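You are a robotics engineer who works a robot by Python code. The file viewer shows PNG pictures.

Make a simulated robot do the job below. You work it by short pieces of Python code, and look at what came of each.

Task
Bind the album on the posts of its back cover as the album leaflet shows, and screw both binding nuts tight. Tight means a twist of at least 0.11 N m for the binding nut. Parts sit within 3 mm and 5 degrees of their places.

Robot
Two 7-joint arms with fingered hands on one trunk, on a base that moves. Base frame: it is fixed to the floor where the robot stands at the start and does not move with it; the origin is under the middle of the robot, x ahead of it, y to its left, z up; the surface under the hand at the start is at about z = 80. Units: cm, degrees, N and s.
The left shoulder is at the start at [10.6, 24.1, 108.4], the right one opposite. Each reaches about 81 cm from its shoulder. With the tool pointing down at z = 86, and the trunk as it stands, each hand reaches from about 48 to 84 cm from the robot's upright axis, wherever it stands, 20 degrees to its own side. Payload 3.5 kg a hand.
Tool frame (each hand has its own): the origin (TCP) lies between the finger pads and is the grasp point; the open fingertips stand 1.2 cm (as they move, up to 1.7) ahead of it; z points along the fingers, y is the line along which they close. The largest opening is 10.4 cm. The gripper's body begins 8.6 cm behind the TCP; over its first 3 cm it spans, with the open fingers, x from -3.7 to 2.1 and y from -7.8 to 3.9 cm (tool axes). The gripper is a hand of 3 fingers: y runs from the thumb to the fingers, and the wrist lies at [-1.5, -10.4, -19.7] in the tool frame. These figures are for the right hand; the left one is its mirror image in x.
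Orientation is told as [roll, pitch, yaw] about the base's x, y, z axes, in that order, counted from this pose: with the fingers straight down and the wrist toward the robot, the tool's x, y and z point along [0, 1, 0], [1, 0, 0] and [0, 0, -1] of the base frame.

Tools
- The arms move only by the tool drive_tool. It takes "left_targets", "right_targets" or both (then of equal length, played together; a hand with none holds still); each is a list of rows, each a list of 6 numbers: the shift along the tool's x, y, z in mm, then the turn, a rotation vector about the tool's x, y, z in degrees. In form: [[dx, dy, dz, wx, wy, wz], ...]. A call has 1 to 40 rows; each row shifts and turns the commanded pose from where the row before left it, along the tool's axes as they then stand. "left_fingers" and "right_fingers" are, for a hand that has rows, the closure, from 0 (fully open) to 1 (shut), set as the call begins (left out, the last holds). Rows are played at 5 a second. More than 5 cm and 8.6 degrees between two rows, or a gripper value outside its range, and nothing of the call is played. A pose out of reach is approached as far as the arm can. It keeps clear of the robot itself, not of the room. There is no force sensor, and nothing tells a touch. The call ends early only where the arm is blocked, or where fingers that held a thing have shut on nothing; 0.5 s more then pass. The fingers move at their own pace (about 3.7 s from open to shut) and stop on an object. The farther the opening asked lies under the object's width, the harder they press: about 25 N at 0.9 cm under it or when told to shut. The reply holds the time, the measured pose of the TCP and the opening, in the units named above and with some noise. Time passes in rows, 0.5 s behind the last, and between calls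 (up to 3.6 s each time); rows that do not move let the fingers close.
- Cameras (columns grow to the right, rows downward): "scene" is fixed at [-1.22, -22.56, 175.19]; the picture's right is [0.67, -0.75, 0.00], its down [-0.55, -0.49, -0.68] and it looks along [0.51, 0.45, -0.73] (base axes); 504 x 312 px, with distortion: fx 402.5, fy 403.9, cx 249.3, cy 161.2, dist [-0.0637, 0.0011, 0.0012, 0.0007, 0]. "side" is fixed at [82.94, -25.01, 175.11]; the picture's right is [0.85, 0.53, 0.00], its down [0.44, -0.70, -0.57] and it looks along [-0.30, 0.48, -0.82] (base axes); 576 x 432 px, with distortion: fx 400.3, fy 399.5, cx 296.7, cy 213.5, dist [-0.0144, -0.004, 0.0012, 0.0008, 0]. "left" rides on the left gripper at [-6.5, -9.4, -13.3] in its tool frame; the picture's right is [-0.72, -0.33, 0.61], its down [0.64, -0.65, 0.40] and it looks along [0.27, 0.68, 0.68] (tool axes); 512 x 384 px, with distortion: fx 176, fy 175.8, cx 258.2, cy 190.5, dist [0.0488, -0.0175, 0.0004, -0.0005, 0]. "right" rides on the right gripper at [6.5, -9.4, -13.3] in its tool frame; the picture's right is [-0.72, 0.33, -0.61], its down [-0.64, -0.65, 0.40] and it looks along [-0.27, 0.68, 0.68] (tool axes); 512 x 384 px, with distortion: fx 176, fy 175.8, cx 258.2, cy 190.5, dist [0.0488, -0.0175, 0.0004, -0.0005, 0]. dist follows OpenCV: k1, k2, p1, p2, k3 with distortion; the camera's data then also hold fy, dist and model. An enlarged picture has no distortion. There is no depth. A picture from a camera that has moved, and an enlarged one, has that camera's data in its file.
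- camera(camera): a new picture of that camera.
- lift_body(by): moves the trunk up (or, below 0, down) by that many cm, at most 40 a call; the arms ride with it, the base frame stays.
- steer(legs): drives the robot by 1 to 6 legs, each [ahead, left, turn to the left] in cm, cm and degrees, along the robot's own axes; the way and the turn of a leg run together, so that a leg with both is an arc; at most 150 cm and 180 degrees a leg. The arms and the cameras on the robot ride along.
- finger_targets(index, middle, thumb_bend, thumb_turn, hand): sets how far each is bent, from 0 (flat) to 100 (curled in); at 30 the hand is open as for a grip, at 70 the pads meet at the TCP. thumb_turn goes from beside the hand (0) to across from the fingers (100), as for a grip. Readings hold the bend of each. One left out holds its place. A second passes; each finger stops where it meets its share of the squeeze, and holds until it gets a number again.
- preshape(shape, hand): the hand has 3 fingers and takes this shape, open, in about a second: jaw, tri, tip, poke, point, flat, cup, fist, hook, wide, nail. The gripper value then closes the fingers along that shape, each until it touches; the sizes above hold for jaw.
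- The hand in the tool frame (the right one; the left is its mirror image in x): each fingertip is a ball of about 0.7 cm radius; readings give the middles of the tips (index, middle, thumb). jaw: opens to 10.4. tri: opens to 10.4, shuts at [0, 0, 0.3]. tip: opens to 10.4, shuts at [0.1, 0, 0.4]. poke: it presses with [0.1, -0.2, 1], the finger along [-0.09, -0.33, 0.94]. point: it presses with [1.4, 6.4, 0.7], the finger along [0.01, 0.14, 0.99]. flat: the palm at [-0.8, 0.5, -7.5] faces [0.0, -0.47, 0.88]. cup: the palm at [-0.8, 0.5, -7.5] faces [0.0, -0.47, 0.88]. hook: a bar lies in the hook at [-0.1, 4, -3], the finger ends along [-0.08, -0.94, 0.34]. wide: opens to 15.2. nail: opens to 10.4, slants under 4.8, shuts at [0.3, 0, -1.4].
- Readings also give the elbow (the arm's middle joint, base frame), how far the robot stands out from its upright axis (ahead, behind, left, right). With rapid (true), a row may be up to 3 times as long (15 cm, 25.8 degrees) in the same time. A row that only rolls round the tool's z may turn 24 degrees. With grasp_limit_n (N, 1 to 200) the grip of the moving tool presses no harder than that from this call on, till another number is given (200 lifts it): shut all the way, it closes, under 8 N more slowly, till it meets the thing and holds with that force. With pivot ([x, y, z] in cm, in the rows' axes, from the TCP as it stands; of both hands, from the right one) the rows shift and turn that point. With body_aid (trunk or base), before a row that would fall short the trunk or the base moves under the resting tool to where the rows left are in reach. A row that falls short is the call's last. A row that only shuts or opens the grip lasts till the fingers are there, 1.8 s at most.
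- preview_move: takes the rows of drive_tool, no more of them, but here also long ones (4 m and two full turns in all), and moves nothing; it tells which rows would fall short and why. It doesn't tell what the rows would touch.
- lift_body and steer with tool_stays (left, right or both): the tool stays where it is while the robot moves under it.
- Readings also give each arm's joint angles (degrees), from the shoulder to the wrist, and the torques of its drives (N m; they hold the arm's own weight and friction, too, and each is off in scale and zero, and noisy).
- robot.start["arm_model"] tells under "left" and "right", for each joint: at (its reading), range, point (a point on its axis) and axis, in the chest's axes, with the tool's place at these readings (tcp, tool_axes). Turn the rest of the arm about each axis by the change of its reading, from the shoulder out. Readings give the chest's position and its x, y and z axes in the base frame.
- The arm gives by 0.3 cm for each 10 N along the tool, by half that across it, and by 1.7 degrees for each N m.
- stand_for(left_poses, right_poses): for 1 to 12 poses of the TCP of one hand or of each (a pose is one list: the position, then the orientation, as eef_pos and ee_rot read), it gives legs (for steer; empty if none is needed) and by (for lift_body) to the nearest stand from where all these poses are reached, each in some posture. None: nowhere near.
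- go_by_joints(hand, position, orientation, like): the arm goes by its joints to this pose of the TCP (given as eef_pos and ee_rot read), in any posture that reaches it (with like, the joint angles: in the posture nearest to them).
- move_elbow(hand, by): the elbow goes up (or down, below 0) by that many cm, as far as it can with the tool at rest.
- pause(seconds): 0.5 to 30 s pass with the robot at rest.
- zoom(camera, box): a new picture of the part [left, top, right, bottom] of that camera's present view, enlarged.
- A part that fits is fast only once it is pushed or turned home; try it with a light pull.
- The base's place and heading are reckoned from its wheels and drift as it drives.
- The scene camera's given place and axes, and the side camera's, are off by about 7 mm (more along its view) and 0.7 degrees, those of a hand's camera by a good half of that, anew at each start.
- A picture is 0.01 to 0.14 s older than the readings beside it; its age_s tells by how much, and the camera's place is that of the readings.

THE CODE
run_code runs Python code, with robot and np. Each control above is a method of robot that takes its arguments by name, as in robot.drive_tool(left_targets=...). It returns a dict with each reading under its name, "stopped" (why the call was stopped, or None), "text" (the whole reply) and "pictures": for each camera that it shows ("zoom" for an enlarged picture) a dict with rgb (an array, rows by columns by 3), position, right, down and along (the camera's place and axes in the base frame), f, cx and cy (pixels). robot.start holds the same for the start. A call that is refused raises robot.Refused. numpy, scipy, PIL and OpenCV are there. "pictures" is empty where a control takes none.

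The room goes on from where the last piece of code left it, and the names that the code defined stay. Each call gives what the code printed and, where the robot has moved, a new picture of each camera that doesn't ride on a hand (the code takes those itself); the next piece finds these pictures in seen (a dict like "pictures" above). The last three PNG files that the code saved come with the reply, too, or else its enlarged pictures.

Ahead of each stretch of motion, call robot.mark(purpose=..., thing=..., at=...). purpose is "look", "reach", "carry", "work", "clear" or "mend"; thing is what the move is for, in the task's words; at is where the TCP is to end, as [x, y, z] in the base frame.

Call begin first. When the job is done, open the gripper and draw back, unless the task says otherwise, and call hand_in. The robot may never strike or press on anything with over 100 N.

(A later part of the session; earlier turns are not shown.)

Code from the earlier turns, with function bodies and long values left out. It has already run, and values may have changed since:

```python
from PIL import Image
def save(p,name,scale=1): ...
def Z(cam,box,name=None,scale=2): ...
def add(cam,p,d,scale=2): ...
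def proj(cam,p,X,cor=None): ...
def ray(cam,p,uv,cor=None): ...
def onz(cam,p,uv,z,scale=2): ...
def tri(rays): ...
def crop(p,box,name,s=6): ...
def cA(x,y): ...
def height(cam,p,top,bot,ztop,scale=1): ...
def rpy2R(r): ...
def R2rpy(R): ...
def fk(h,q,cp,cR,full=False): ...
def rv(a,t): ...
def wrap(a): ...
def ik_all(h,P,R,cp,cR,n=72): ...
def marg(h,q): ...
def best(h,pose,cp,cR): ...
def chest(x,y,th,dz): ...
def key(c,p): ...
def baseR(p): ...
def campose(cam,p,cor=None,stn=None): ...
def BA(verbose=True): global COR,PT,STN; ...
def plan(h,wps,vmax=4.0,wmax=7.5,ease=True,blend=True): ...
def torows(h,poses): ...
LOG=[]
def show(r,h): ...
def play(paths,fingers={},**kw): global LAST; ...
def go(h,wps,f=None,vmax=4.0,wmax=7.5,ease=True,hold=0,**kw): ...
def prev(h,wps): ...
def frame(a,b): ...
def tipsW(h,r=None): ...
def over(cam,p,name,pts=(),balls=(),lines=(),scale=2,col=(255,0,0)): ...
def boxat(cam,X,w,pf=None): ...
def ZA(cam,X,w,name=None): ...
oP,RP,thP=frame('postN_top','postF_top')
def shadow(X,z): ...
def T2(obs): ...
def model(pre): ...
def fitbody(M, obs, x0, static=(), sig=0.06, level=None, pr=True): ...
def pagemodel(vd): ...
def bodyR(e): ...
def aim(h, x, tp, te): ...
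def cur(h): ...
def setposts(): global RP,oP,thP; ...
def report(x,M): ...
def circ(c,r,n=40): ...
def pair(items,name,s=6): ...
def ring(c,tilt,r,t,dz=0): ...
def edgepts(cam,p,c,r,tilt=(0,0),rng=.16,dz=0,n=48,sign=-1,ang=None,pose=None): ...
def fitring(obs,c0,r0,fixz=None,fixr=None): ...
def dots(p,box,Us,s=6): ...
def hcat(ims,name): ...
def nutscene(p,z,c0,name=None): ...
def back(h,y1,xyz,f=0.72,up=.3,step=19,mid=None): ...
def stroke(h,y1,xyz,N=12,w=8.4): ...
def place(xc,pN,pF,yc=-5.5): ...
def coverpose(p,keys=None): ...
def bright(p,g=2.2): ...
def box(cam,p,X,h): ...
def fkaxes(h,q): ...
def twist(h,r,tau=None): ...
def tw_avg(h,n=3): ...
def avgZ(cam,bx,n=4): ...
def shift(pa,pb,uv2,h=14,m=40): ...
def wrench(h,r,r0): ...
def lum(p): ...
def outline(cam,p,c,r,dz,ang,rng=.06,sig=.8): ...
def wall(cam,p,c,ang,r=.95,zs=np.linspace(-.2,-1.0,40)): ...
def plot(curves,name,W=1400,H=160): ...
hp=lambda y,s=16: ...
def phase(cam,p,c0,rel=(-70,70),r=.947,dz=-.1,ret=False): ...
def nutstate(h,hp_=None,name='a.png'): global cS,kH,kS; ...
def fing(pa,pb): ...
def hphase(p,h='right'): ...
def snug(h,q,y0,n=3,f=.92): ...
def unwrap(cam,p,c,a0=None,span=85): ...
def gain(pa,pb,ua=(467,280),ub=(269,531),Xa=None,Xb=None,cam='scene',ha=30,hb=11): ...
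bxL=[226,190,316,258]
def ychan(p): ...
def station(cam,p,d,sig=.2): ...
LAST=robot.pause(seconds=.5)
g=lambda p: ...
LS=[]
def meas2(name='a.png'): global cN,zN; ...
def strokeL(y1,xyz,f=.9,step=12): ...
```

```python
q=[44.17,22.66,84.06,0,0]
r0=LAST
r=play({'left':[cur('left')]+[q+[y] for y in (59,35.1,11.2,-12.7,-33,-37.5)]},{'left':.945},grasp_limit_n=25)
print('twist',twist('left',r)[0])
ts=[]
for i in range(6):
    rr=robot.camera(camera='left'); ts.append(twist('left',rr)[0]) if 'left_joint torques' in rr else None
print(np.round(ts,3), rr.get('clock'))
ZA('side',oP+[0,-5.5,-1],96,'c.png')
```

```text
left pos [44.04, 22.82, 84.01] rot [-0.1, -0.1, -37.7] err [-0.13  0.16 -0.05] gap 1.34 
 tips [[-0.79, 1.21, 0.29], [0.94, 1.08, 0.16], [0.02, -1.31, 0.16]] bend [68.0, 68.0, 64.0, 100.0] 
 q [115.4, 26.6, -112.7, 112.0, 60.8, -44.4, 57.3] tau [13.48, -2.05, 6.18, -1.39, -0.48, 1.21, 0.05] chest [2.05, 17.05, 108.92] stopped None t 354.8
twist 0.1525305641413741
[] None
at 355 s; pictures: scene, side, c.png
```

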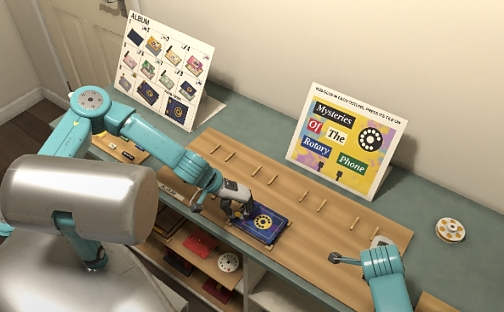

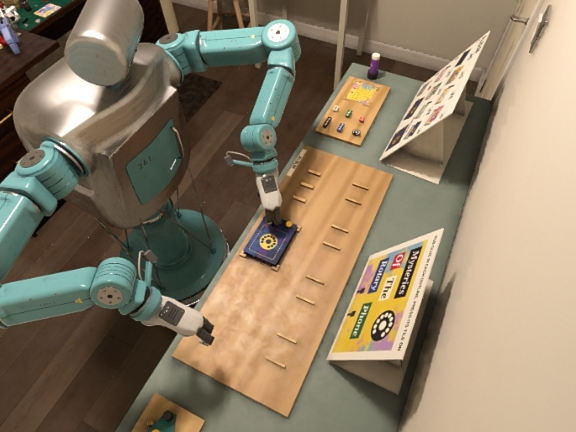

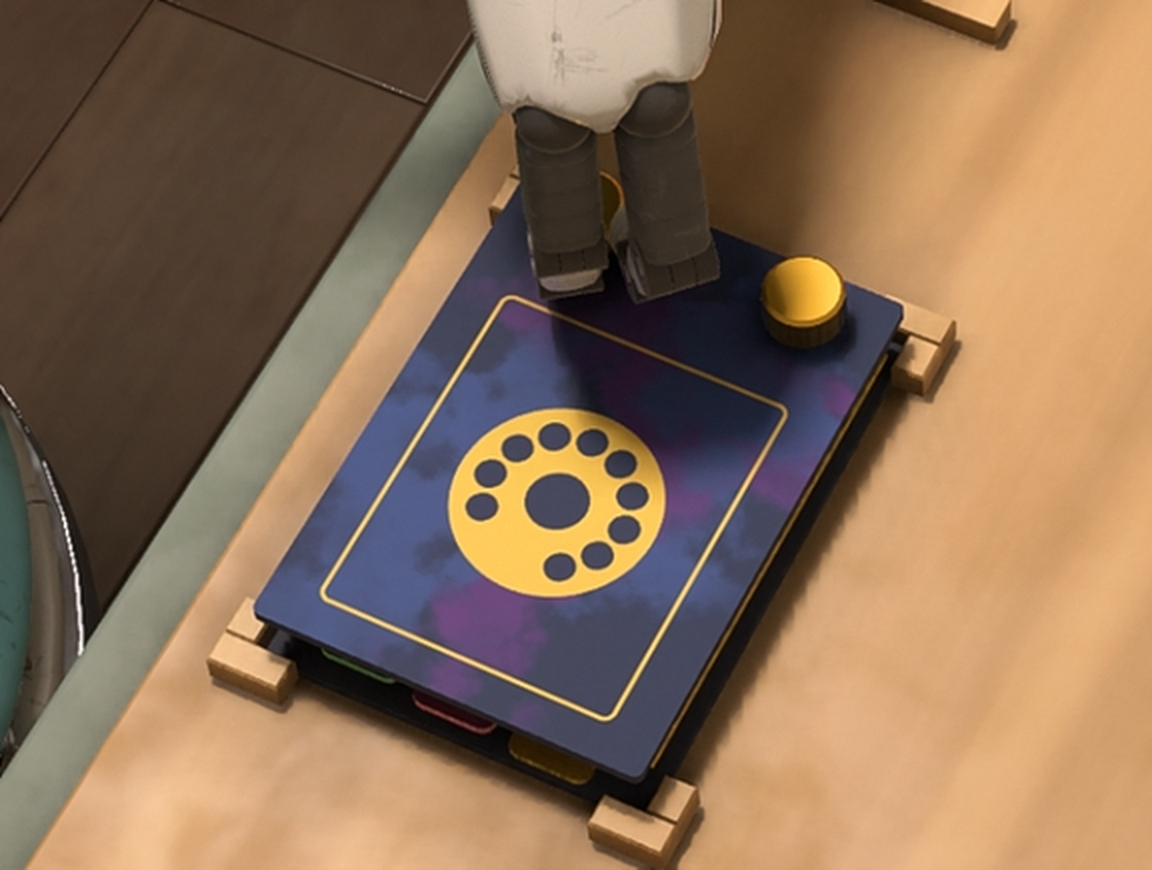

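```python
lg=avgZ('left',bxL,1); Image.fromarray(lg['rgb']).save('b.png')
back('left',65,[44.2,22.68,84.10],mid=(44.18,22.68),up=.25,step=21); meas2()
```

```text
left pos [44.02, 22.68, 84.14] rot [0.1, 0.1, 65.3] err [-0.18  0.    0.04] gap 2.89 
 tips [[-0.89, 2.25, 0.42], [0.99, 2.12, 0.44], [0.02, -2.18, 0.28]] bend [59.0, 59.0, 59.0, 100.0] 
 q [106.6, -2.3, -101.6, 86.4, 73.3, -109.6, 145.6] tau [12.61, -1.05, 4.29, -0.35, -0.2, -0.54, 0.01] chest [2.08, 17.01, 108.95] stopped None t 357.6
N [44.192 22.605 84.072] miss [-0.027 -0.022] 4 twist 0.65 phase (14.2, 0.0022, 0.0011) hand [402. 404.] (13.0, 0.0028, 0.0008)
at 358 s; pictures: scene, side, b.png, a.png
```

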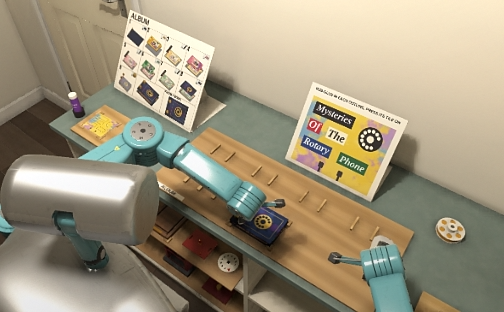

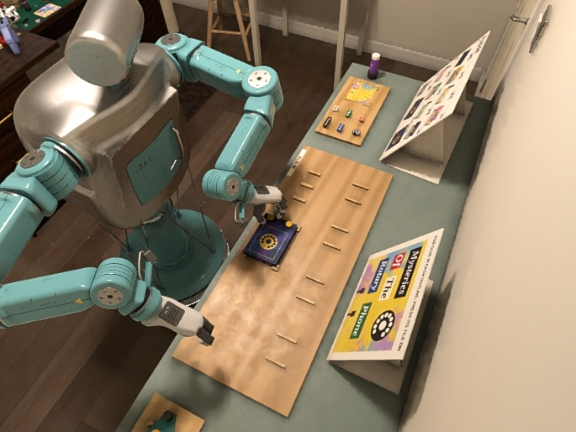

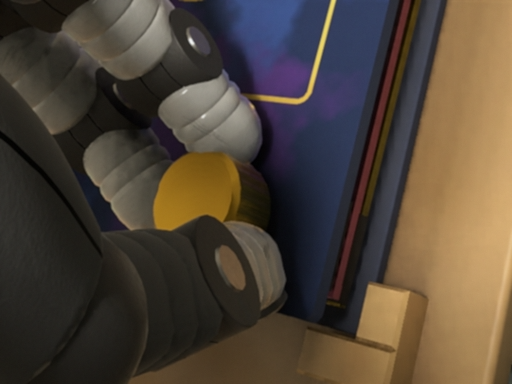

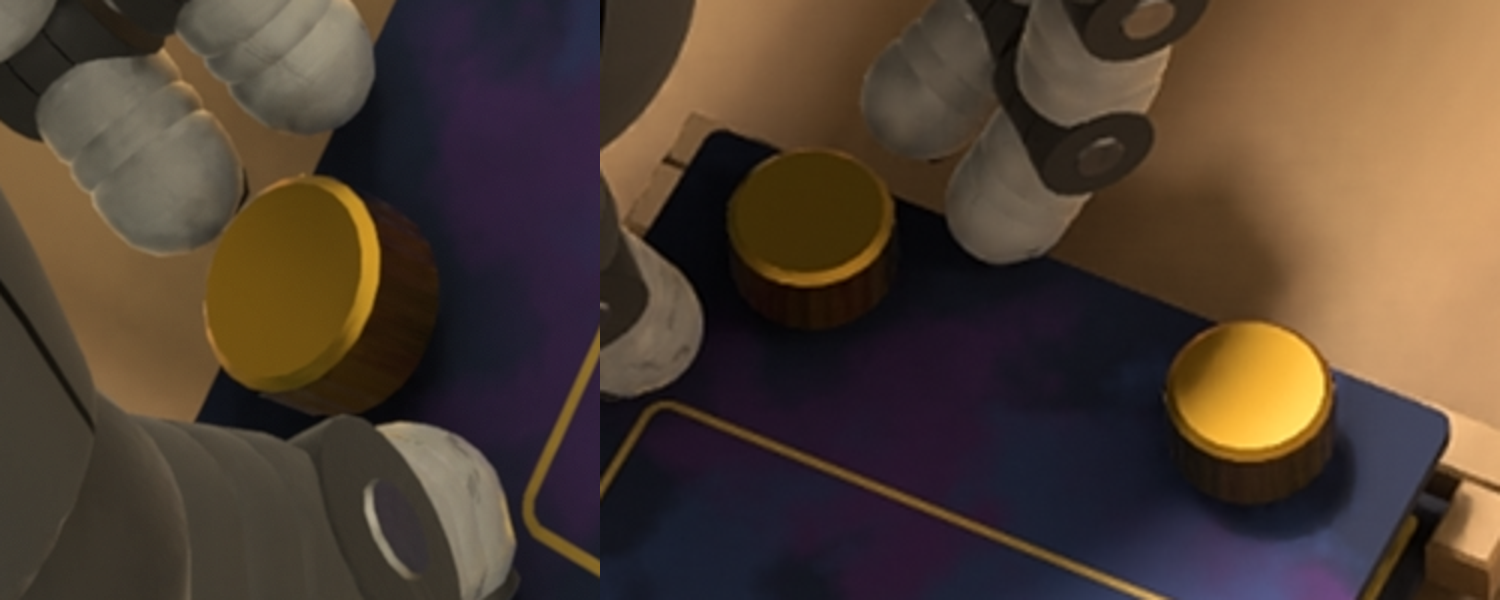

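```python
print(bxL, lg['rgb'].shape)
for uv in [(200,197),(198,195),(202,199)]:
    print(uv, phase('left',lg,onz('left',lg,uv,84.08),(-40,30)))
print([ (round(twist('left',r)[0],3), round(p[5])) for h,p,r in LOG[-4:] if h=='left'])
print(LS[-1]['rgb'].shape)
```

```text
[226, 190, 316, 258] (384, 512, 3)
(200, 197) (10.2, 0.0071, 0.0156)
(198, 195) (7.3, 0.0004, 0.0142)
(202, 199) (11.2, 0.0115, 0.0152)
[(0.077, -143), (0.103, 65), (0.153, -38), (0.008, 65)]
(384, 512, 3)
at 358 s; pictures: none, as the robot has not moved
```

```python
Image.fromarray(lg['rgb']).crop([130,120,300,260]).resize((1190,980),Image.BICUBIC).save('a.png')
for uv in [(193,192),(195,190),(191,194)]:
  for rel in [(-40,40),(-20,60),(-30,90)]:
    print(uv, rel, phase('left',lg,onz('left',lg,uv,84.08),rel,r=.847,dz=0,ret=True))
```

```text
(193, 192) (-40, 40) ((4.3, 0.0141, 0.0189), array([47.512, 21.575, 84.08 ]))
(193, 192) (-20, 60) ((1.6, 0.0202, 0.0112), array([47.533, 21.523, 84.08 ]))
(193, 192) (-30, 90) ((2.3, 0.0136, 0.012), array([47.507, 21.536, 84.08 ]))
(195, 190) (-40, 40) ((1.8, 0.0225, 0.0181), array([47.499, 21.549, 84.08 ]))
(195, 190) (-20, 60) ((2.9, 0.0249, 0.0155), array([47.501, 21.539, 84.08 ]))
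(195, 190) (-30, 90) ((13.3, 0.014, 0.0179), array([47.505, 21.487, 84.08 ]))
(191, 194) (-40, 40) ((7.0, 0.0103, 0.0159), array([47.526, 21.593, 84.08 ]))
(191, 194) (-20, 60) ((5.6, 0.0225, 0.0158), array([47.543, 21.553, 84.08 ]))
(191, 194) (-30, 90) ((2.3, 0.0124, 0.01), array([47.526, 21.534, 84.08 ]))
at 358 s; pictures: a.png
```

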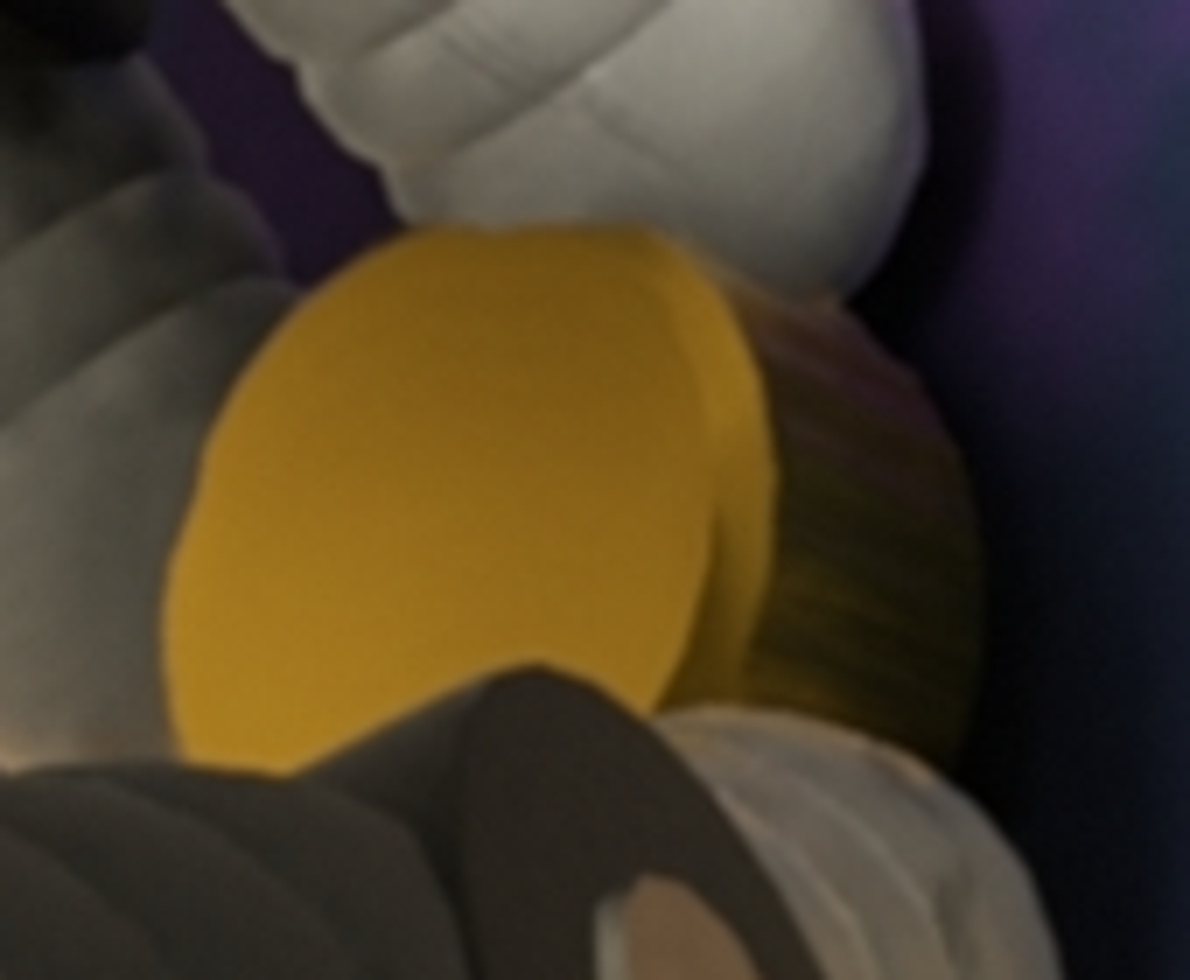

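```python
for uv in [(386,386),(388,384),(384,388)]:
  for rel in [(-30,40),(-20,50),(-10,50)]:
    print(uv, rel, phase('left',lg,onz('left',lg,uv,84.08),rel,ret=True))
```

```text
(386, 386) (-30, 40) ((12.8, 0.0048, 0.0022), array([44.203, 22.674, 84.08 ]))
(386, 386) (-20, 50) ((13.8, 0.0042, 0.0015), array([44.2  , 22.684, 84.08 ]))
(386, 386) (-10, 50) ((13.6, 0.004, 0.0012), array([44.2  , 22.684, 84.08 ]))
(388, 384) (-30, 40) ((12.8, 0.005, 0.0024), array([44.203, 22.673, 84.08 ]))
(388, 384) (-20, 50) ((13.8, 0.0042, 0.0014), array([44.2  , 22.685, 84.08 ]))
(388, 384) (-10, 50) ((13.6, 0.004, 0.0012), array([44.2  , 22.684, 84.08 ]))
(384, 388) (-30, 40) ((12.7, 0.0049, 0.0023), array([44.205, 22.671, 84.08 ]))
(384, 388) (-20, 50) ((13.8, 0.0043, 0.0016), array([44.2  , 22.684, 84.08 ]))
(384, 388) (-10, 50) ((13.6, 0.004, 0.0012), array([44.2  , 22.685, 84.08 ]))
at 358 s; pictures: none, as the robot has not moved
```

```python
def gph():
    l=avgZ('left',bxL,1); s=shift(lg,l,(430,375),40,m=60)[0]
    ph,c=phase('left',l,onz('left',l,np.array((386,386))+s,84.07),(-15,50),ret=True); print('grip phase',ph,c,s.round(1)); return l
q=[44.17,22.66,84.06,0,0]
r=play({'left':[cur('left')]+[q+[y] for y in (59,35.1,11.2,-12.7,-28,-32)]},{'left':.945},grasp_limit_n=25)
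print('twist',twist('left',r)[0]); l1=gph()
r=play({'left':[q+[-39.5]]})
print('twist',twist('left',r)[0]); l2=gph()
hcat([Image.fromarray(l['rgb']).crop([60,60,360,360]).resize((500,500)) for l in (lg,l1,l2)],'a.png')
ZA('side',oP+[0,-5.5,-1],96,'c.png')
```

```text
left pos [44.03, 22.78, 84.03] rot [0.0, -0.2, -31.8] err [-0.14  0.12 -0.03] gap 1.05 
 tips [[-0.91, 1.17, 0.29], [0.91, 1.16, 0.32], [-0.22, -1.33, 0.26]] bend [66.0, 68.0, 66.0, 100.0] 
 q [114.9, 25.8, -111.8, 113.1, 57.2, -49.2, 65.6] tau [12.6, -3.02, 5.78, -0.25, -0.31, 1.51, 0.04] chest [2.08, 17.1, 109.0] stopped None t 360.1
twist 0.2470911852215232
grip phase (2.0, 0.0022, 0.001) [44.157 22.747 84.07 ] [15.9 -6.9]
left pos [44.06, 22.78, 84.04] rot [0.1, -0.2, -39.4] err [-0.11  0.12 -0.02] gap 1.06 
 tips [[-0.79, 1.16, 0.37], [0.91, 1.16, 0.32], [-0.12, -1.37, 0.24]] bend [66.0, 68.0, 66.0, 100.0] 
 q [115.5, 26.8, -112.8, 111.6, 62.0, -43.3, 54.5] tau [12.62, -1.88, 5.58, -0.14, -0.05, 1.38, -0.01] chest [2.09, 17.08, 109.0] stopped None t 360.7
twist 0.27081445637166746
grip phase (9.3, 0.0027, 0.0008) [44.132 22.596 84.07 ] [17.4 -2. ]
at 361 s; pictures: scene, side, a.png, c.png
```

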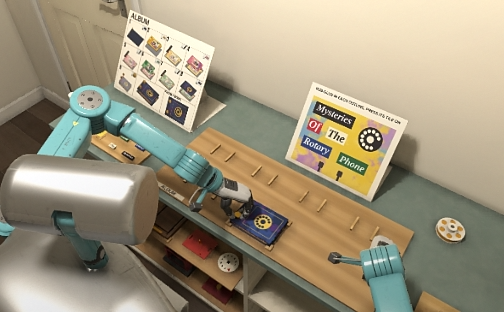

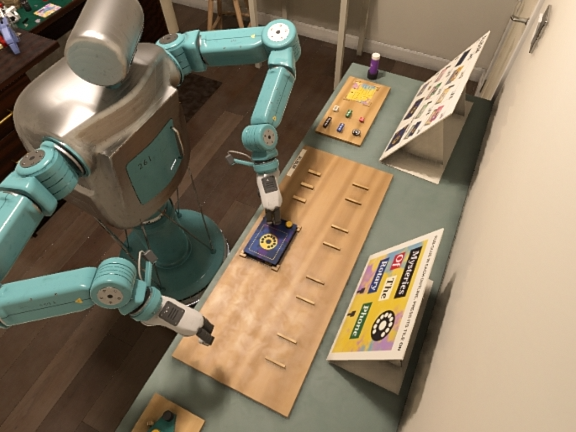

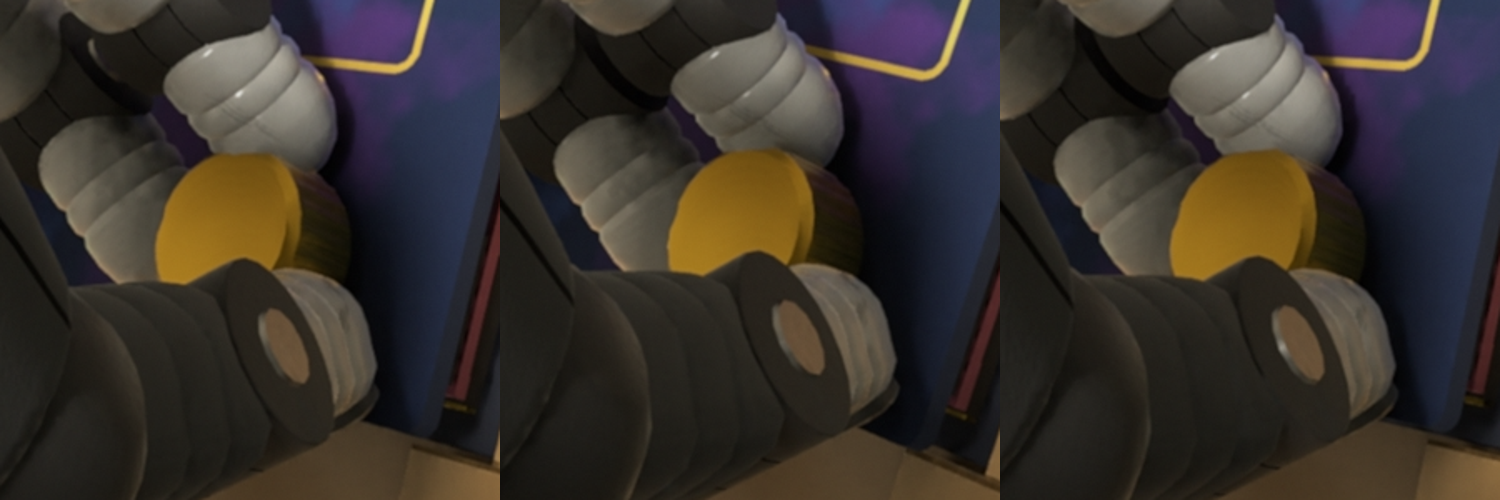

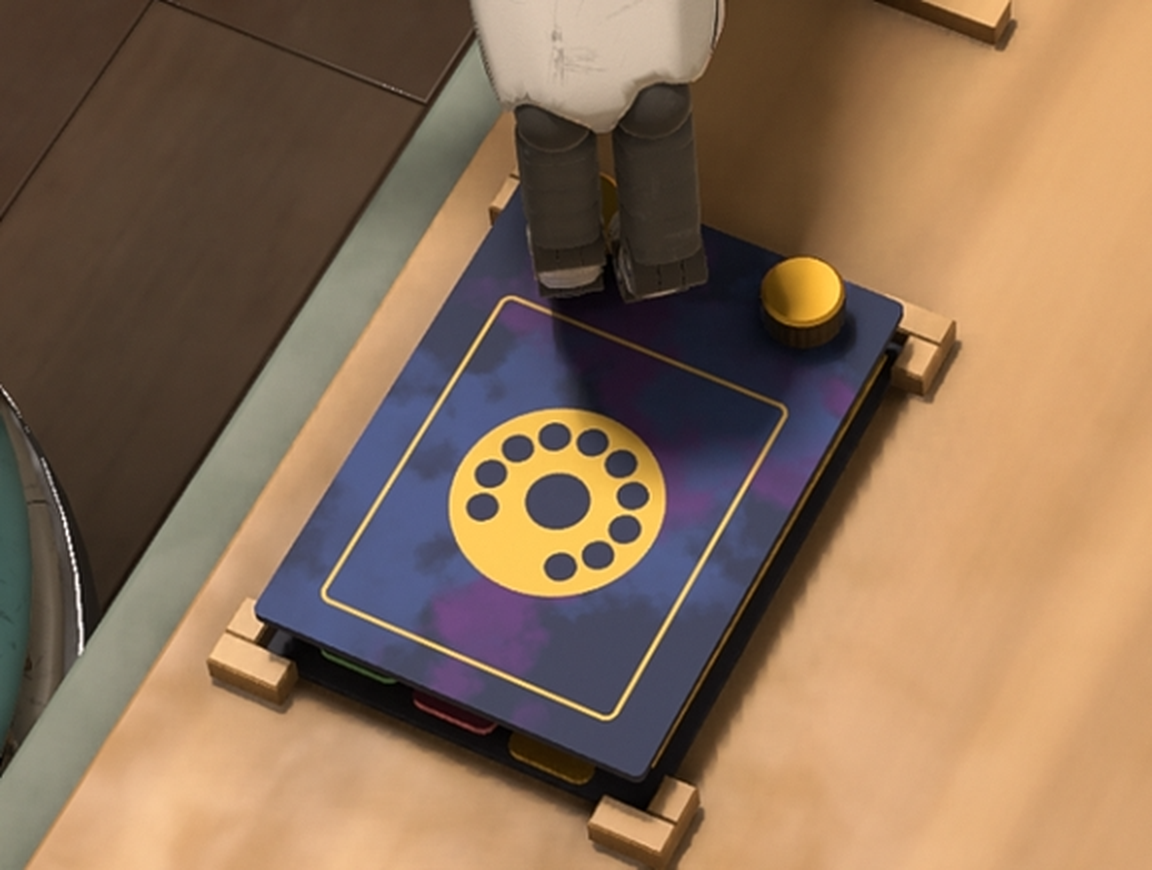

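```python
for h,p,r in LOG[-8:]:
    if h=='left':
        t,w=twist('left',r); print(round(p[5]),round(t,3),w.round(2),r['left_joint torques'],r['left_joint angles'][4:])
for h,p,r in LOG:
    if h=='right' and abs(p[0]-49.6)<.6 and p[2]<85:
        t,w=twist('right',r); print(r['clock'],round(p[5]),r['right_finger_gap'],round(t,3),w.round(2),r['right_joint torques'][4:])
```

```text
-143 0.036 [ 0.05 -0.19 -1.12] [14.99, -2.75, 3.97, 0.74, 1.0, -0.01, 0.01] [124.7, -91.8, -99.7]
65 0.095 [-0.2   0.04 -1.19] [12.24, -1.12, 3.61, -0.25, -0.31, -0.39, -0.04] [70.7, -111.4, 144.8]
-143 0.077 [ 0.04 -0.19 -1.12] [14.54, -2.7, 3.89, 0.88, 0.9, 0.04, -0.04] [125.6, -90.7, -100.1]
65 0.103 [-0.2   0.04 -1.19] [12.95, -1.16, 4.21, -0.64, -0.25, -0.5, -0.06] [71.8, -110.8, 145.3]
-38 0.153 [ 0.05  0.19 -1.15] [13.48, -2.05, 6.18, -1.39, -0.48, 1.21, 0.05] [60.8, -44.4, 57.3]
65 0.008 [-0.2   0.04 -1.19] [12.61, -1.05, 4.29, -0.35, -0.2, -0.54, 0.01] [73.3, -109.6, 145.6]
-32 0.247 [ 0.01  0.19 -1.12] [12.6, -3.02, 5.78, -0.25, -0.31, 1.51, 0.04] [57.2, -49.2, 65.6]
-40 0.271 [ 0.06  0.19 -1.16] [12.62, -1.88, 5.58, -0.14, -0.05, 1.38, -0.01] [62.0, -43.3, 54.5]
134.6 100 0.77 -0.182 [-0.2   0.08  1.22] [0.43, 0.52, -0.11]
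135.4 100 0.82 -0.214 [-0.21  0.08  1.22] [0.54, 0.55, -0.12]
140.2 -65 1.0 -0.129 [ 0.2  -0.07  1.19] [-0.41, -0.32, -0.06]
144.0 105 2.82 -0.225 [-0.18  0.1   1.19] [0.43, 0.34, -0.15]
144.9 105 0.81 -0.123 [-0.18  0.1   1.19] [0.22, 0.13, -0.08]
149.7 -65 0.9 -0.164 [ 0.2  -0.07  1.2 ] [-0.83, -0.15, -0.01]
153.4 105 2.75 -0.109 [-0.18  0.1   1.19] [0.37, 0.42, -0.07]
158.6 -75 0.78 -0.135 [ 0.2  -0.06  1.2 ] [-1.02, 0.01, 0.06]
159.7 -75 0.78 -0.193 [ 0.2  -0.06  1.2 ] [-0.4, -0.36, -0.11]
163.9 115 2.72 -0.121 [-0.15  0.14  1.16] [0.45, 0.36, -0.09]
170.2 -70 1.07 -0.202 [ 0.2  -0.07  1.2 ] [-0.22, -1.27, -0.2]
174.2 115 2.97 -0.086 [-0.15  0.13  1.16] [0.46, 0.38, -0.06]
180.6 -64 1.3 -0.178 [ 0.2  -0.07  1.19] [-0.58, -0.42, -0.08]
184.5 115 3.01 -0.117 [-0.15  0.13  1.16] [0.47, 0.34, -0.08]
190.7 -64 1.11 -0.155 [ 0.2  -0.07  1.19] [-0.45, -0.56, -0.09]
194.7 115 2.91 -0.087 [-0.15  0.14  1.16] [0.46, 0.37, -0.06]
200.9 -64 1.09 -0.144 [ 0.2  -0.07  1.19] [-0.51, -0.54, -0.07]
204.9 115 2.88 -0.207 [-0.15  0.13  1.16] [0.48, 0.19, -0.14]
208.4 45 1.15 -0.114 [-0.08 -0.19  1.17] [-0.26, 0.28, -0.07]
210.4 -10 1.15 -0.086 [ 0.12 -0.15  1.11] [-0.56, -0.1, -0.03]
212.3 -64 1.16 -0.249 [ 0.2  -0.07  1.19] [-0.54, -0.32, -0.14]
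216.3 115 2.91 -0.087 [-0.15  0.14  1.16] [0.47, 0.37, -0.06]
219.8 35 1.06 -0.146 [-0.02 -0.19  1.13] [-0.56, 0.29, -0.09]
222.9 -64 1.03 0.001 [ 0.2  -0.07  1.19] [-0.39, -0.56, 0.03]
228.3 115 2.84 -0.105 [-0.15  0.14  1.16] [0.44, 0.21, -0.06]
231.9 70 0.86 -0.011 [-0.25 -0.08  1.29] [-0.61, 1.16, -0.05]
234.5 30 0.42 -0.142 [ 0.01 -0.19  1.11] [0.18, -1.44, -0.38]
238.5 115 3.25 -0.167 [-0.15  0.13  1.16] [0.57, 0.25, -0.1]
241.7 25 1.12 -0.107 [ 0.03 -0.19  1.1 ] [-0.59, -1.44, -0.33]
242.9 25 3.02 -0.263 [ 0.03 -0.19  1.1 ] [-0.42, 0.38, -0.16]
243.8 25 2.26 -0.151 [ 0.03 -0.19  1.1 ] [-0.77, 0.37, -0.05]
245.4 25 1.06 -0.222 [ 0.03 -0.19  1.1 ] [-0.61, 0.25, -0.14]
246.1 13 1.12 -0.235 [ 0.07 -0.18  1.1 ] [-0.58, -0.26, -0.22]
246.9 13 1.12 -0.209 [ 0.07 -0.18  1.1 ] [-0.53, -0.2, -0.19]
248.2 -10 1.28 -0.016 [ 0.12 -0.15  1.11] [0.0, -1.37, -0.2]
249.9 -10 2.94 -0.269 [ 0.12 -0.15  1.11] [-0.62, 0.1, -0.16]
250.9 10 3.02 -0.254 [ 0.08 -0.18  1.1 ] [-0.54, 0.26, -0.15]
253.1 -62 1.36 -0.154 [ 0.19 -0.07  1.19] [-0.62, -0.53, -0.06]
254.4 -62 3.01 -0.211 [ 0.19 -0.07  1.19] [-0.44, -0.24, -0.12]
257.4 115 2.99 -0.098 [-0.15  0.13  1.16] [0.44, 0.36, -0.07]
258.9 36 2.68 -0.149 [-0.03 -0.19  1.13] [-0.45, 0.37, -0.08]
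261.4 -62 1.23 -0.052 [ 0.2  -0.08  1.2 ] [-0.85, -0.39, 0.07]
262.8 -62 2.83 -0.214 [ 0.2  -0.08  1.2 ] [-0.45, -0.22, -0.12]
at 361 s; pictures: none, as the robot has not moved
```

```python
r=LOG[-1][2]
A,P,tcp,Rt=fkaxes('left',r['left_joint angles']); C=np.array(r['chest axes']).T
print((np.cross(A,(tcp-P)/100)@C.T).round(3)); print((A@C.T).round(2))
for h,p,r in LOG:
    if h=='left' and r['clock']>262:
        t,w=twist('left',r); print(r['clock'],p.round(2),r['left_finger_gap'],round(t,3),w.round(2),r['left_joint torques'],r['left_joint angles'][4:])
```

```text
[[ 0.243  0.027  0.405]
 [ 0.185  0.369  0.046]
 [ 0.1   -0.277  0.383]
 [-0.406 -0.16  -0.049]
 [-0.153 -0.021 -0.047]
 [-0.032 -0.207  0.07 ]
 [-0.013 -0.035  0.009]]
[[ 0.11 -0.99  0.  ]
 [-0.2  -0.02  0.98]
 [-0.82 -0.54 -0.18]
 [-0.02  0.35 -0.94]
 [-0.23  0.91  0.34]
 [-0.87 -0.03 -0.49]
 [-0.47  0.38  0.8 ]]
278.7 [ 41.62  50.76  81.99   0.     0.   -15.  ] 3.36 0.062 [ 0.14  0.16 -1.2 ] [7.76, 3.58, 4.57, 1.3, -0.07, 0.53, 0.01] [60.7, -53.8, 31.3]
280.7 [ 41.62  50.76  81.99   0.     0.   -15.  ] 1.13 0.107 [ 0.14  0.16 -1.2 ] [8.35, 3.13, 4.84, 1.07, -0.01, 0.53, -0.02] [60.7, -53.8, 31.3]
283.8 [44.22 22.75 85.42  0.    0.   65.  ] 1.06 -0.001 [-0.21  0.04 -1.2 ] [12.48, -1.07, 4.2, -0.64, -0.22, -0.55, 0.02] [71.9, -112.2, 144.6]
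285.0 [44.23 22.78 84.42  0.    0.   65.  ] 1.06 0.055 [-0.2   0.04 -1.19] [12.64, -0.47, 4.14, -0.11, -0.33, -0.3, 0.0] [71.1, -111.6, 144.7]
285.6 [44.23 22.78 84.02  0.    0.   65.  ] 1.06 0.012 [-0.2   0.04 -1.19] [10.6, -2.05, 3.49, 0.19, -0.14, 0.46, 0.03] [70.7, -111.5, 144.7]
291.9 [  44.2    22.66   84.16    0.      0.   -143.  ] 1.09 0.107 [ 0.04 -0.19 -1.12] [14.98, -2.24, 3.88, 0.37, 0.78, 0.74, -0.19] [124.8, -91.7, -100.0]
296.0 [44.22 22.72 84.2   0.    0.   65.  ] 3.04 0.025 [-0.2   0.04 -1.19] [12.64, -0.93, 3.91, -0.57, -0.27, -0.48, 0.01] [73.3, -109.6, 145.7]
301.2 [  44.2    22.66   84.1     0.      0.   -143.  ] 1.34 0.1 [ 0.04 -0.19 -1.12] [15.05, -2.4, 4.87, -0.11, 0.75, 0.65, -0.17] [124.8, -91.0, -100.1]
305.4 [44.22 22.7  84.17  0.    0.   65.  ] 2.8 0.106 [-0.2   0.04 -1.19] [13.39, -0.73, 3.92, 0.04, -0.31, -0.42, -0.05] [70.6, -111.8, 144.7]
310.3 [  44.2    22.66   84.1     0.      0.   -143.  ] 1.14 0.033 [ 0.04 -0.19 -1.12] [14.61, -3.06, 3.86, 0.59, 0.83, 0.67, -0.11] [125.1, -91.0, -99.9]
314.5 [44.22 22.7  84.15  0.    0.   65.  ] 3.03 0.067 [-0.2   0.04 -1.19] [12.75, -1.03, 4.19, -0.62, -0.32, -0.57, -0.02] [72.8, -110.0, 145.6]
319.8 [  44.2    22.66   84.1     0.      0.   -143.  ] 1.35 0.022 [ 0.04 -0.19 -1.12] [14.93, -3.01, 4.93, 1.26, 1.37, 0.38, -0.03] [125.0, -91.3, -100.1]
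323.7 [44.22 22.7  84.15  0.    0.   65.  ] 2.95 0.007 [-0.2   0.04 -1.19] [12.38, -1.0, 4.16, -0.47, -0.18, -0.46, 0.01] [71.9, -110.7, 145.5]
329.1 [  44.2    22.66   84.1     0.      0.   -143.  ] 1.19 0.027 [ 0.04 -0.19 -1.12] [14.77, -1.62, 3.32, 0.37, 0.46, 0.02, -0.01] [124.8, -91.6, -100.3]
333.1 [44.22 22.7  84.15  0.    0.   65.  ] 3.06 -0.004 [-0.21  0.04 -1.2 ] [12.74, -1.12, 4.15, -0.47, -0.21, -0.56, 0.02] [69.9, -112.4, 144.7]
338.5 [  44.2    22.66   84.1     0.      0.   -143.  ] 1.17 0.036 [ 0.05 -0.19 -1.12] [14.99, -2.75, 3.97, 0.74, 1.0, -0.01, 0.01] [124.7, -91.8, -99.7]
343.0 [44.22 22.7  84.12  0.    0.   65.  ] 3.07 0.095 [-0.2   0.04 -1.19] [12.24, -1.12, 3.61, -0.25, -0.31, -0.39, -0.04] [70.7, -111.4, 144.8]
348.3 [  44.17   22.66   84.08    0.      0.   -143.  ] 1.18 0.077 [ 0.04 -0.19 -1.12] [14.54, -2.7, 3.89, 0.88, 0.9, 0.04, -0.04] [125.6, -90.7, -100.1]
352.3 [44.2  22.7  84.12  0.    0.   65.  ] 3.11 0.103 [-0.2   0.04 -1.19] [12.95, -1.16, 4.21, -0.64, -0.25, -0.5, -0.06] [71.8, -110.8, 145.3]
354.8 [ 44.17  22.66  84.06   0.     0.   -37.5 ] 1.34 0.153 [ 0.05  0.19 -1.15] [13.48, -2.05, 6.18, -1.39, -0.48, 1.21, 0.05] [60.8, -44.4, 57.3]
357.6 [44.2  22.68 84.1   0.    0.   65.  ] 2.89 0.008 [-0.2   0.04 -1.19] [12.61, -1.05, 4.29, -0.35, -0.2, -0.54, 0.01] [73.3, -109.6, 145.6]
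360.1 [ 44.17  22.66  84.06   0.     0.   -32.  ] 1.05 0.247 [ 0.01  0.19 -1.12] [12.6, -3.02, 5.78, -0.25, -0.31, 1.51, 0.04] [57.2, -49.2, 65.6]
360.7 [ 44.17  22.66  84.06   0.     0.   -39.5 ] 1.06 0.271 [ 0.06  0.19 -1.16] [12.62, -1.88, 5.58, -0.14, -0.05, 1.38, -0.01] [62.0, -43.3, 54.5]
at 361 s; pictures: none, as the robot has not moved
```

```python
G=[l2]; guv=np.array((403.,384.)); gp=9.3
def gph2():
    global guv
    l=avgZ('left',bxL,2); s=shift(G[-1],l,guv+(44,-11),40,m=60)[0]
    ph,c=phase('left',l,onz('left',l,guv+s,84.07),(-15,50),ret=True); guv=np.array(proj('left',l,c)); G.append(l); print('grip phase',ph,c,guv.round(1)); return ph[0]
def stepL(d):
    global gp
    c=cur('left'); c[5]-=d; r=play({'left':[c]}); print('twist',round(twist('left',r)[0],3)); p=gph2(); lag=((p-(gp-d))+4)%15-4; gp=p; print('lag',round(lag,1)); return lag
lag=stepL(22)
if abs(lag)<3: lag=stepL(22)
hcat([Image.fromarray(l['rgb']).crop([60,60,360,360]).resize((500,500)) for l in G[-3:]],'a.png')
ZA('side',oP+[0,-5.5,-1],96,'c.png')
```

```text
left pos [44.21, 22.79, 83.97] rot [0.1, -0.4, -61.1] err [ 0.04  0.13 -0.09] gap 1.03 
 tips [[-0.79, 1.16, 0.37], [0.94, 0.96, 0.25], [-0.15, -1.45, 0.33]] bend [66.0, 68.0, 66.0, 100.0] 
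 q [117.4, 27.1, -115.9, 104.3, 90.7, -31.2, 10.3] tau [12.47, -1.61, 6.2, -0.81, 0.24, 1.45, -0.04] chest [2.03, 16.92, 108.92] stopped None t 361.5
twist 0.286
grip phase (2.0, 0.0029, 0.0008) [44.206 22.621 84.07 ] [202.1 200.2]
lag -0.3
left pos [44.22, 22.75, 83.96] rot [0.4, -0.4, -83.3] err [ 0.05  0.09 -0.1 ] gap 1.01 
 tips [[-0.79, 1.16, 0.37], [0.94, 0.96, 0.25], [0.02, -1.39, 0.24]] bend [66.0, 68.0, 65.0, 100.0] 
 q [103.0, 27.9, -97.9, 93.6, 107.5, -48.1, -32.3] tau [12.8, -2.63, 6.01, 0.74, 0.77, 0.96, -0.07] chest [2.08, 17.08, 109.12] stopped None t 362.3
twist 0.259
grip phase (9.9, 0.0231, 0.0112) [45.609 19.356 84.07 ] [102.   96.9]
lag -0.1
at 362 s; pictures: scene, side, a.png, c.png
```

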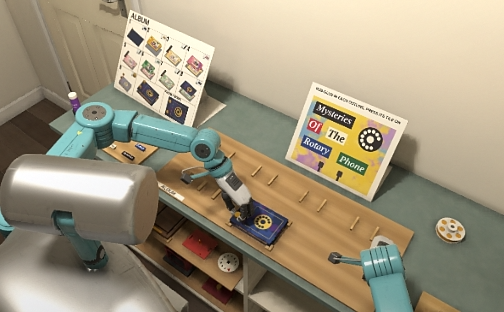

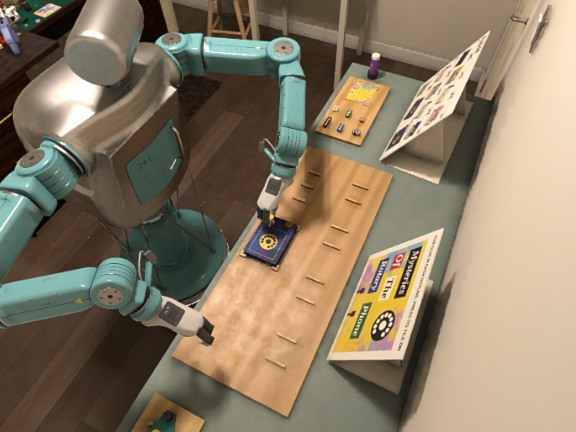

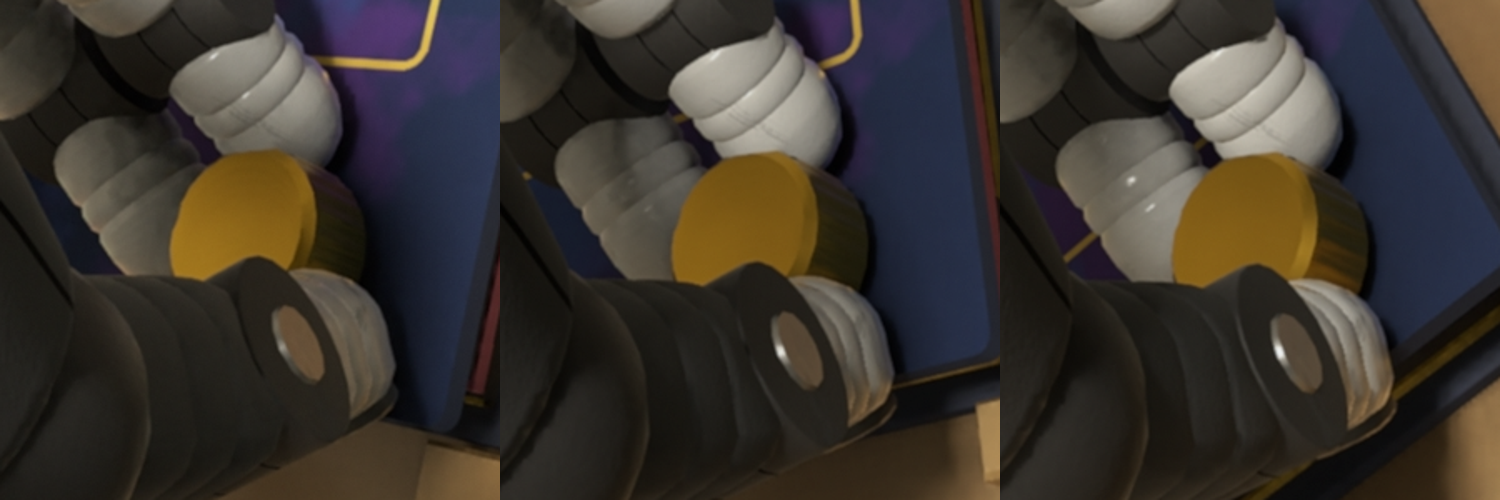

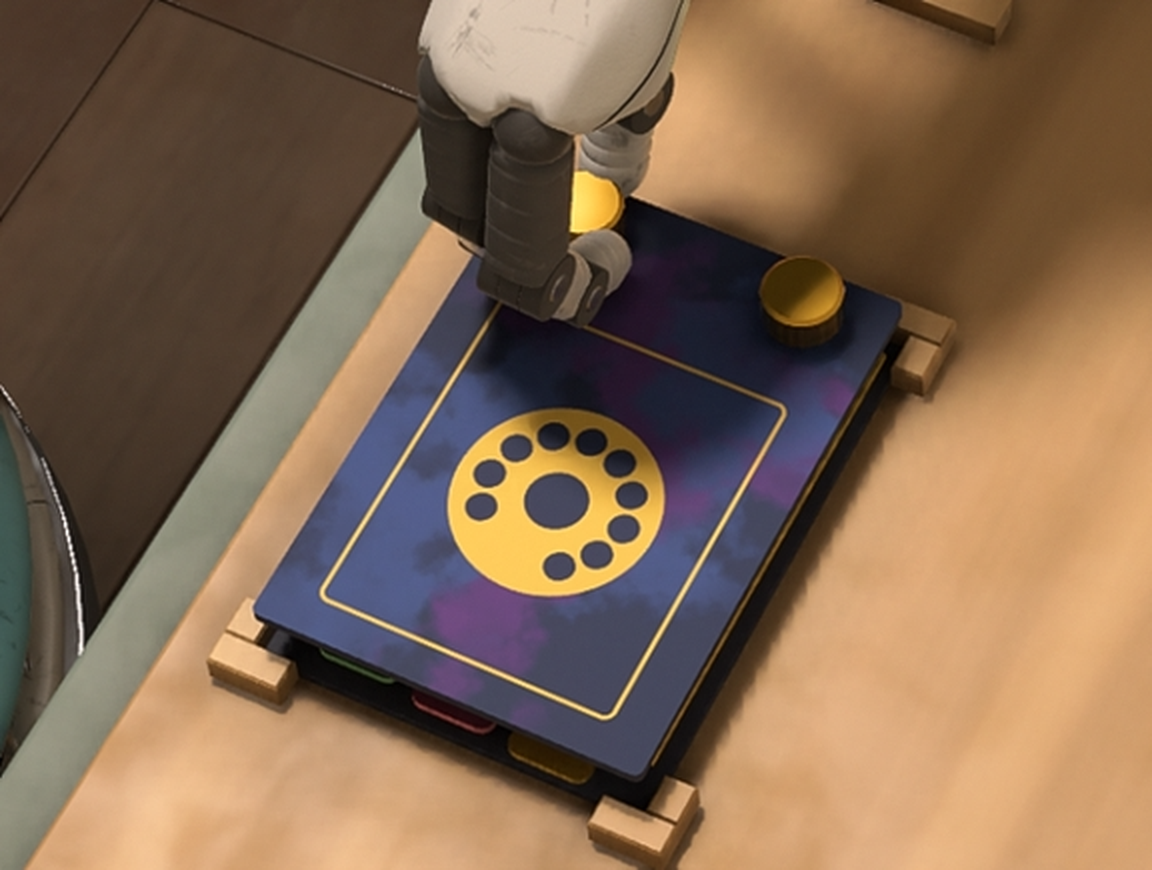

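```python
guv=np.array((404.,400.))
ph,c=phase('left',G[-1],onz('left',G[-1],guv,84.07),(-15,50),ret=True); print(ph,c); gp=ph[0]; guv=2*np.array(proj('left',G[-1],c)); print(guv)
def gph2():
    global guv
    l=avgZ('left',bxL,2); s=shift(G[-1],l,guv+(44,-11),40,m=60)[0]
    ph,c=phase('left',l,onz('left',l,guv+s,84.07),(-15,50),ret=True); guv=2*np.array(proj('left',l,c)); G.append(l); print('grip phase',ph,c,guv.round(1)); return ph[0] if ph[2]<.003 else np.nan
```

```text
(11.4, 0.0028, 0.0009) [44.084 22.692 84.07 ]
[403.933 401.754]
at 362 s; pictures: none, as the robot has not moved
```

```python
for i in range(3):
    lag=stepL(22)
    if not abs(lag)<3: break
hcat([Image.fromarray(l['rgb']).crop([60,60,360,360]).resize((500,500)) for l in G[-3:]],'a.png')
ZA('side',oP+[0,-5.5,-1],96,'c.png')
```

```text
left pos [44.33, 22.71, 84.16] rot [0.3, -0.4, -105.1] err [0.16 0.05 0.1 ] gap 0.91 
 tips [[-0.89, 1.24, 0.43], [0.9, 0.9, 0.3], [0.35, -1.22, 0.2]] bend [65.0, 70.0, 67.0, 100.0] 
 q [98.5, 21.7, -91.0, 80.1, 117.6, -65.1, -61.2] tau [12.24, -2.6, 3.29, 1.91, 1.24, -0.74, 0.08] chest [2.1, 17.06, 109.12] stopped None t 363.1
twist 0.203
Traceback (most recent call last):
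  File "code195", line 2, in <module>
    lag=stepL(22)
  File "code193", line 8, in stepL
    c=cur('left'); c[5]-=d; r=play({'left':[c]}); print('twist',round(twist('left',r)[0],3)); p=gph2(); lag=((p-(gp-d))+4)%15-4; gp=p; print('lag',round(lag,1)); return lag
                                                                                                ~~~~^^
  File "code194", line 5, in gph2
    l=avgZ('left',bxL,2); s=shift(G[-1],l,guv+(44,-11),40,m=60)[0]
                            ~~~~~^^^^^^^^^^^^^^^^^^^^^^^^^^^^^^
  File "code145", line 7, in shift
    return np.array([k[1]-m+sp(*R_[k[0],k[1]-1:k[1]+2]),k[0]-m+sp(*R_[k[0]-1:k[0]+2,k[1]])])/2,float(R_.max())
                            ~~^^^^^^^^^^^^^^^^^^^^^^^^^
TypeError: shift.<locals>.sp() missing 1 required positional argument: 'c'
at 363 s; pictures: scene, side, 1009_zoom.png, 1010_zoom.png
```

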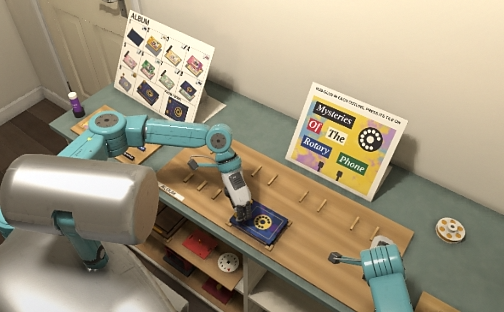

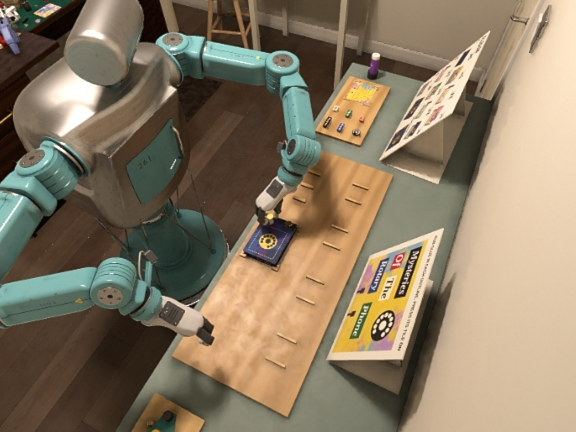

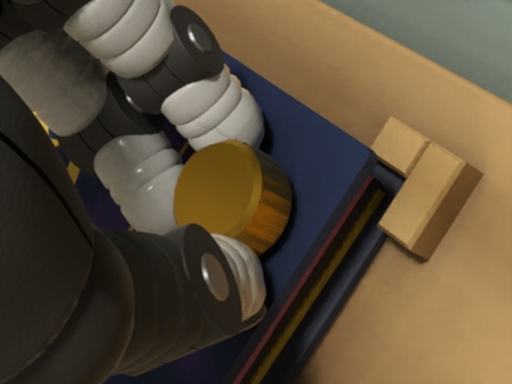

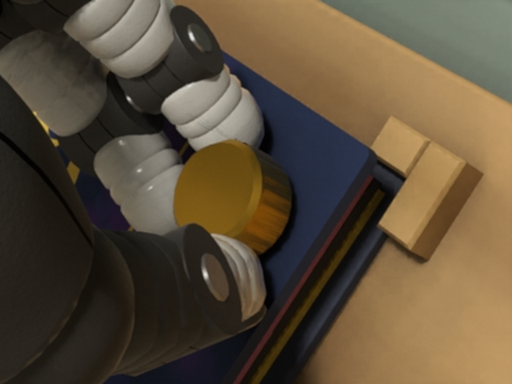

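```python
l=avgZ('left',bxL,2); G.append(l)
for uv in [(428,366),(430,368)]:
    print(phase('left',l,onz('left',l,uv,84.07),(-15,50),ret=True))
ZA('scene',oP+[0,-5.5,-1],84,'b.png'); ZA('side',oP+[0,-5.5,-1],96,'c.png')
```

```text
((7.2, 0.0031, 0.0016), array([44.015, 22.771, 84.07 ]))
((7.2, 0.0031, 0.0015), array([44.015, 22.771, 84.07 ]))
at 363 s; pictures: b.png, c.png
```

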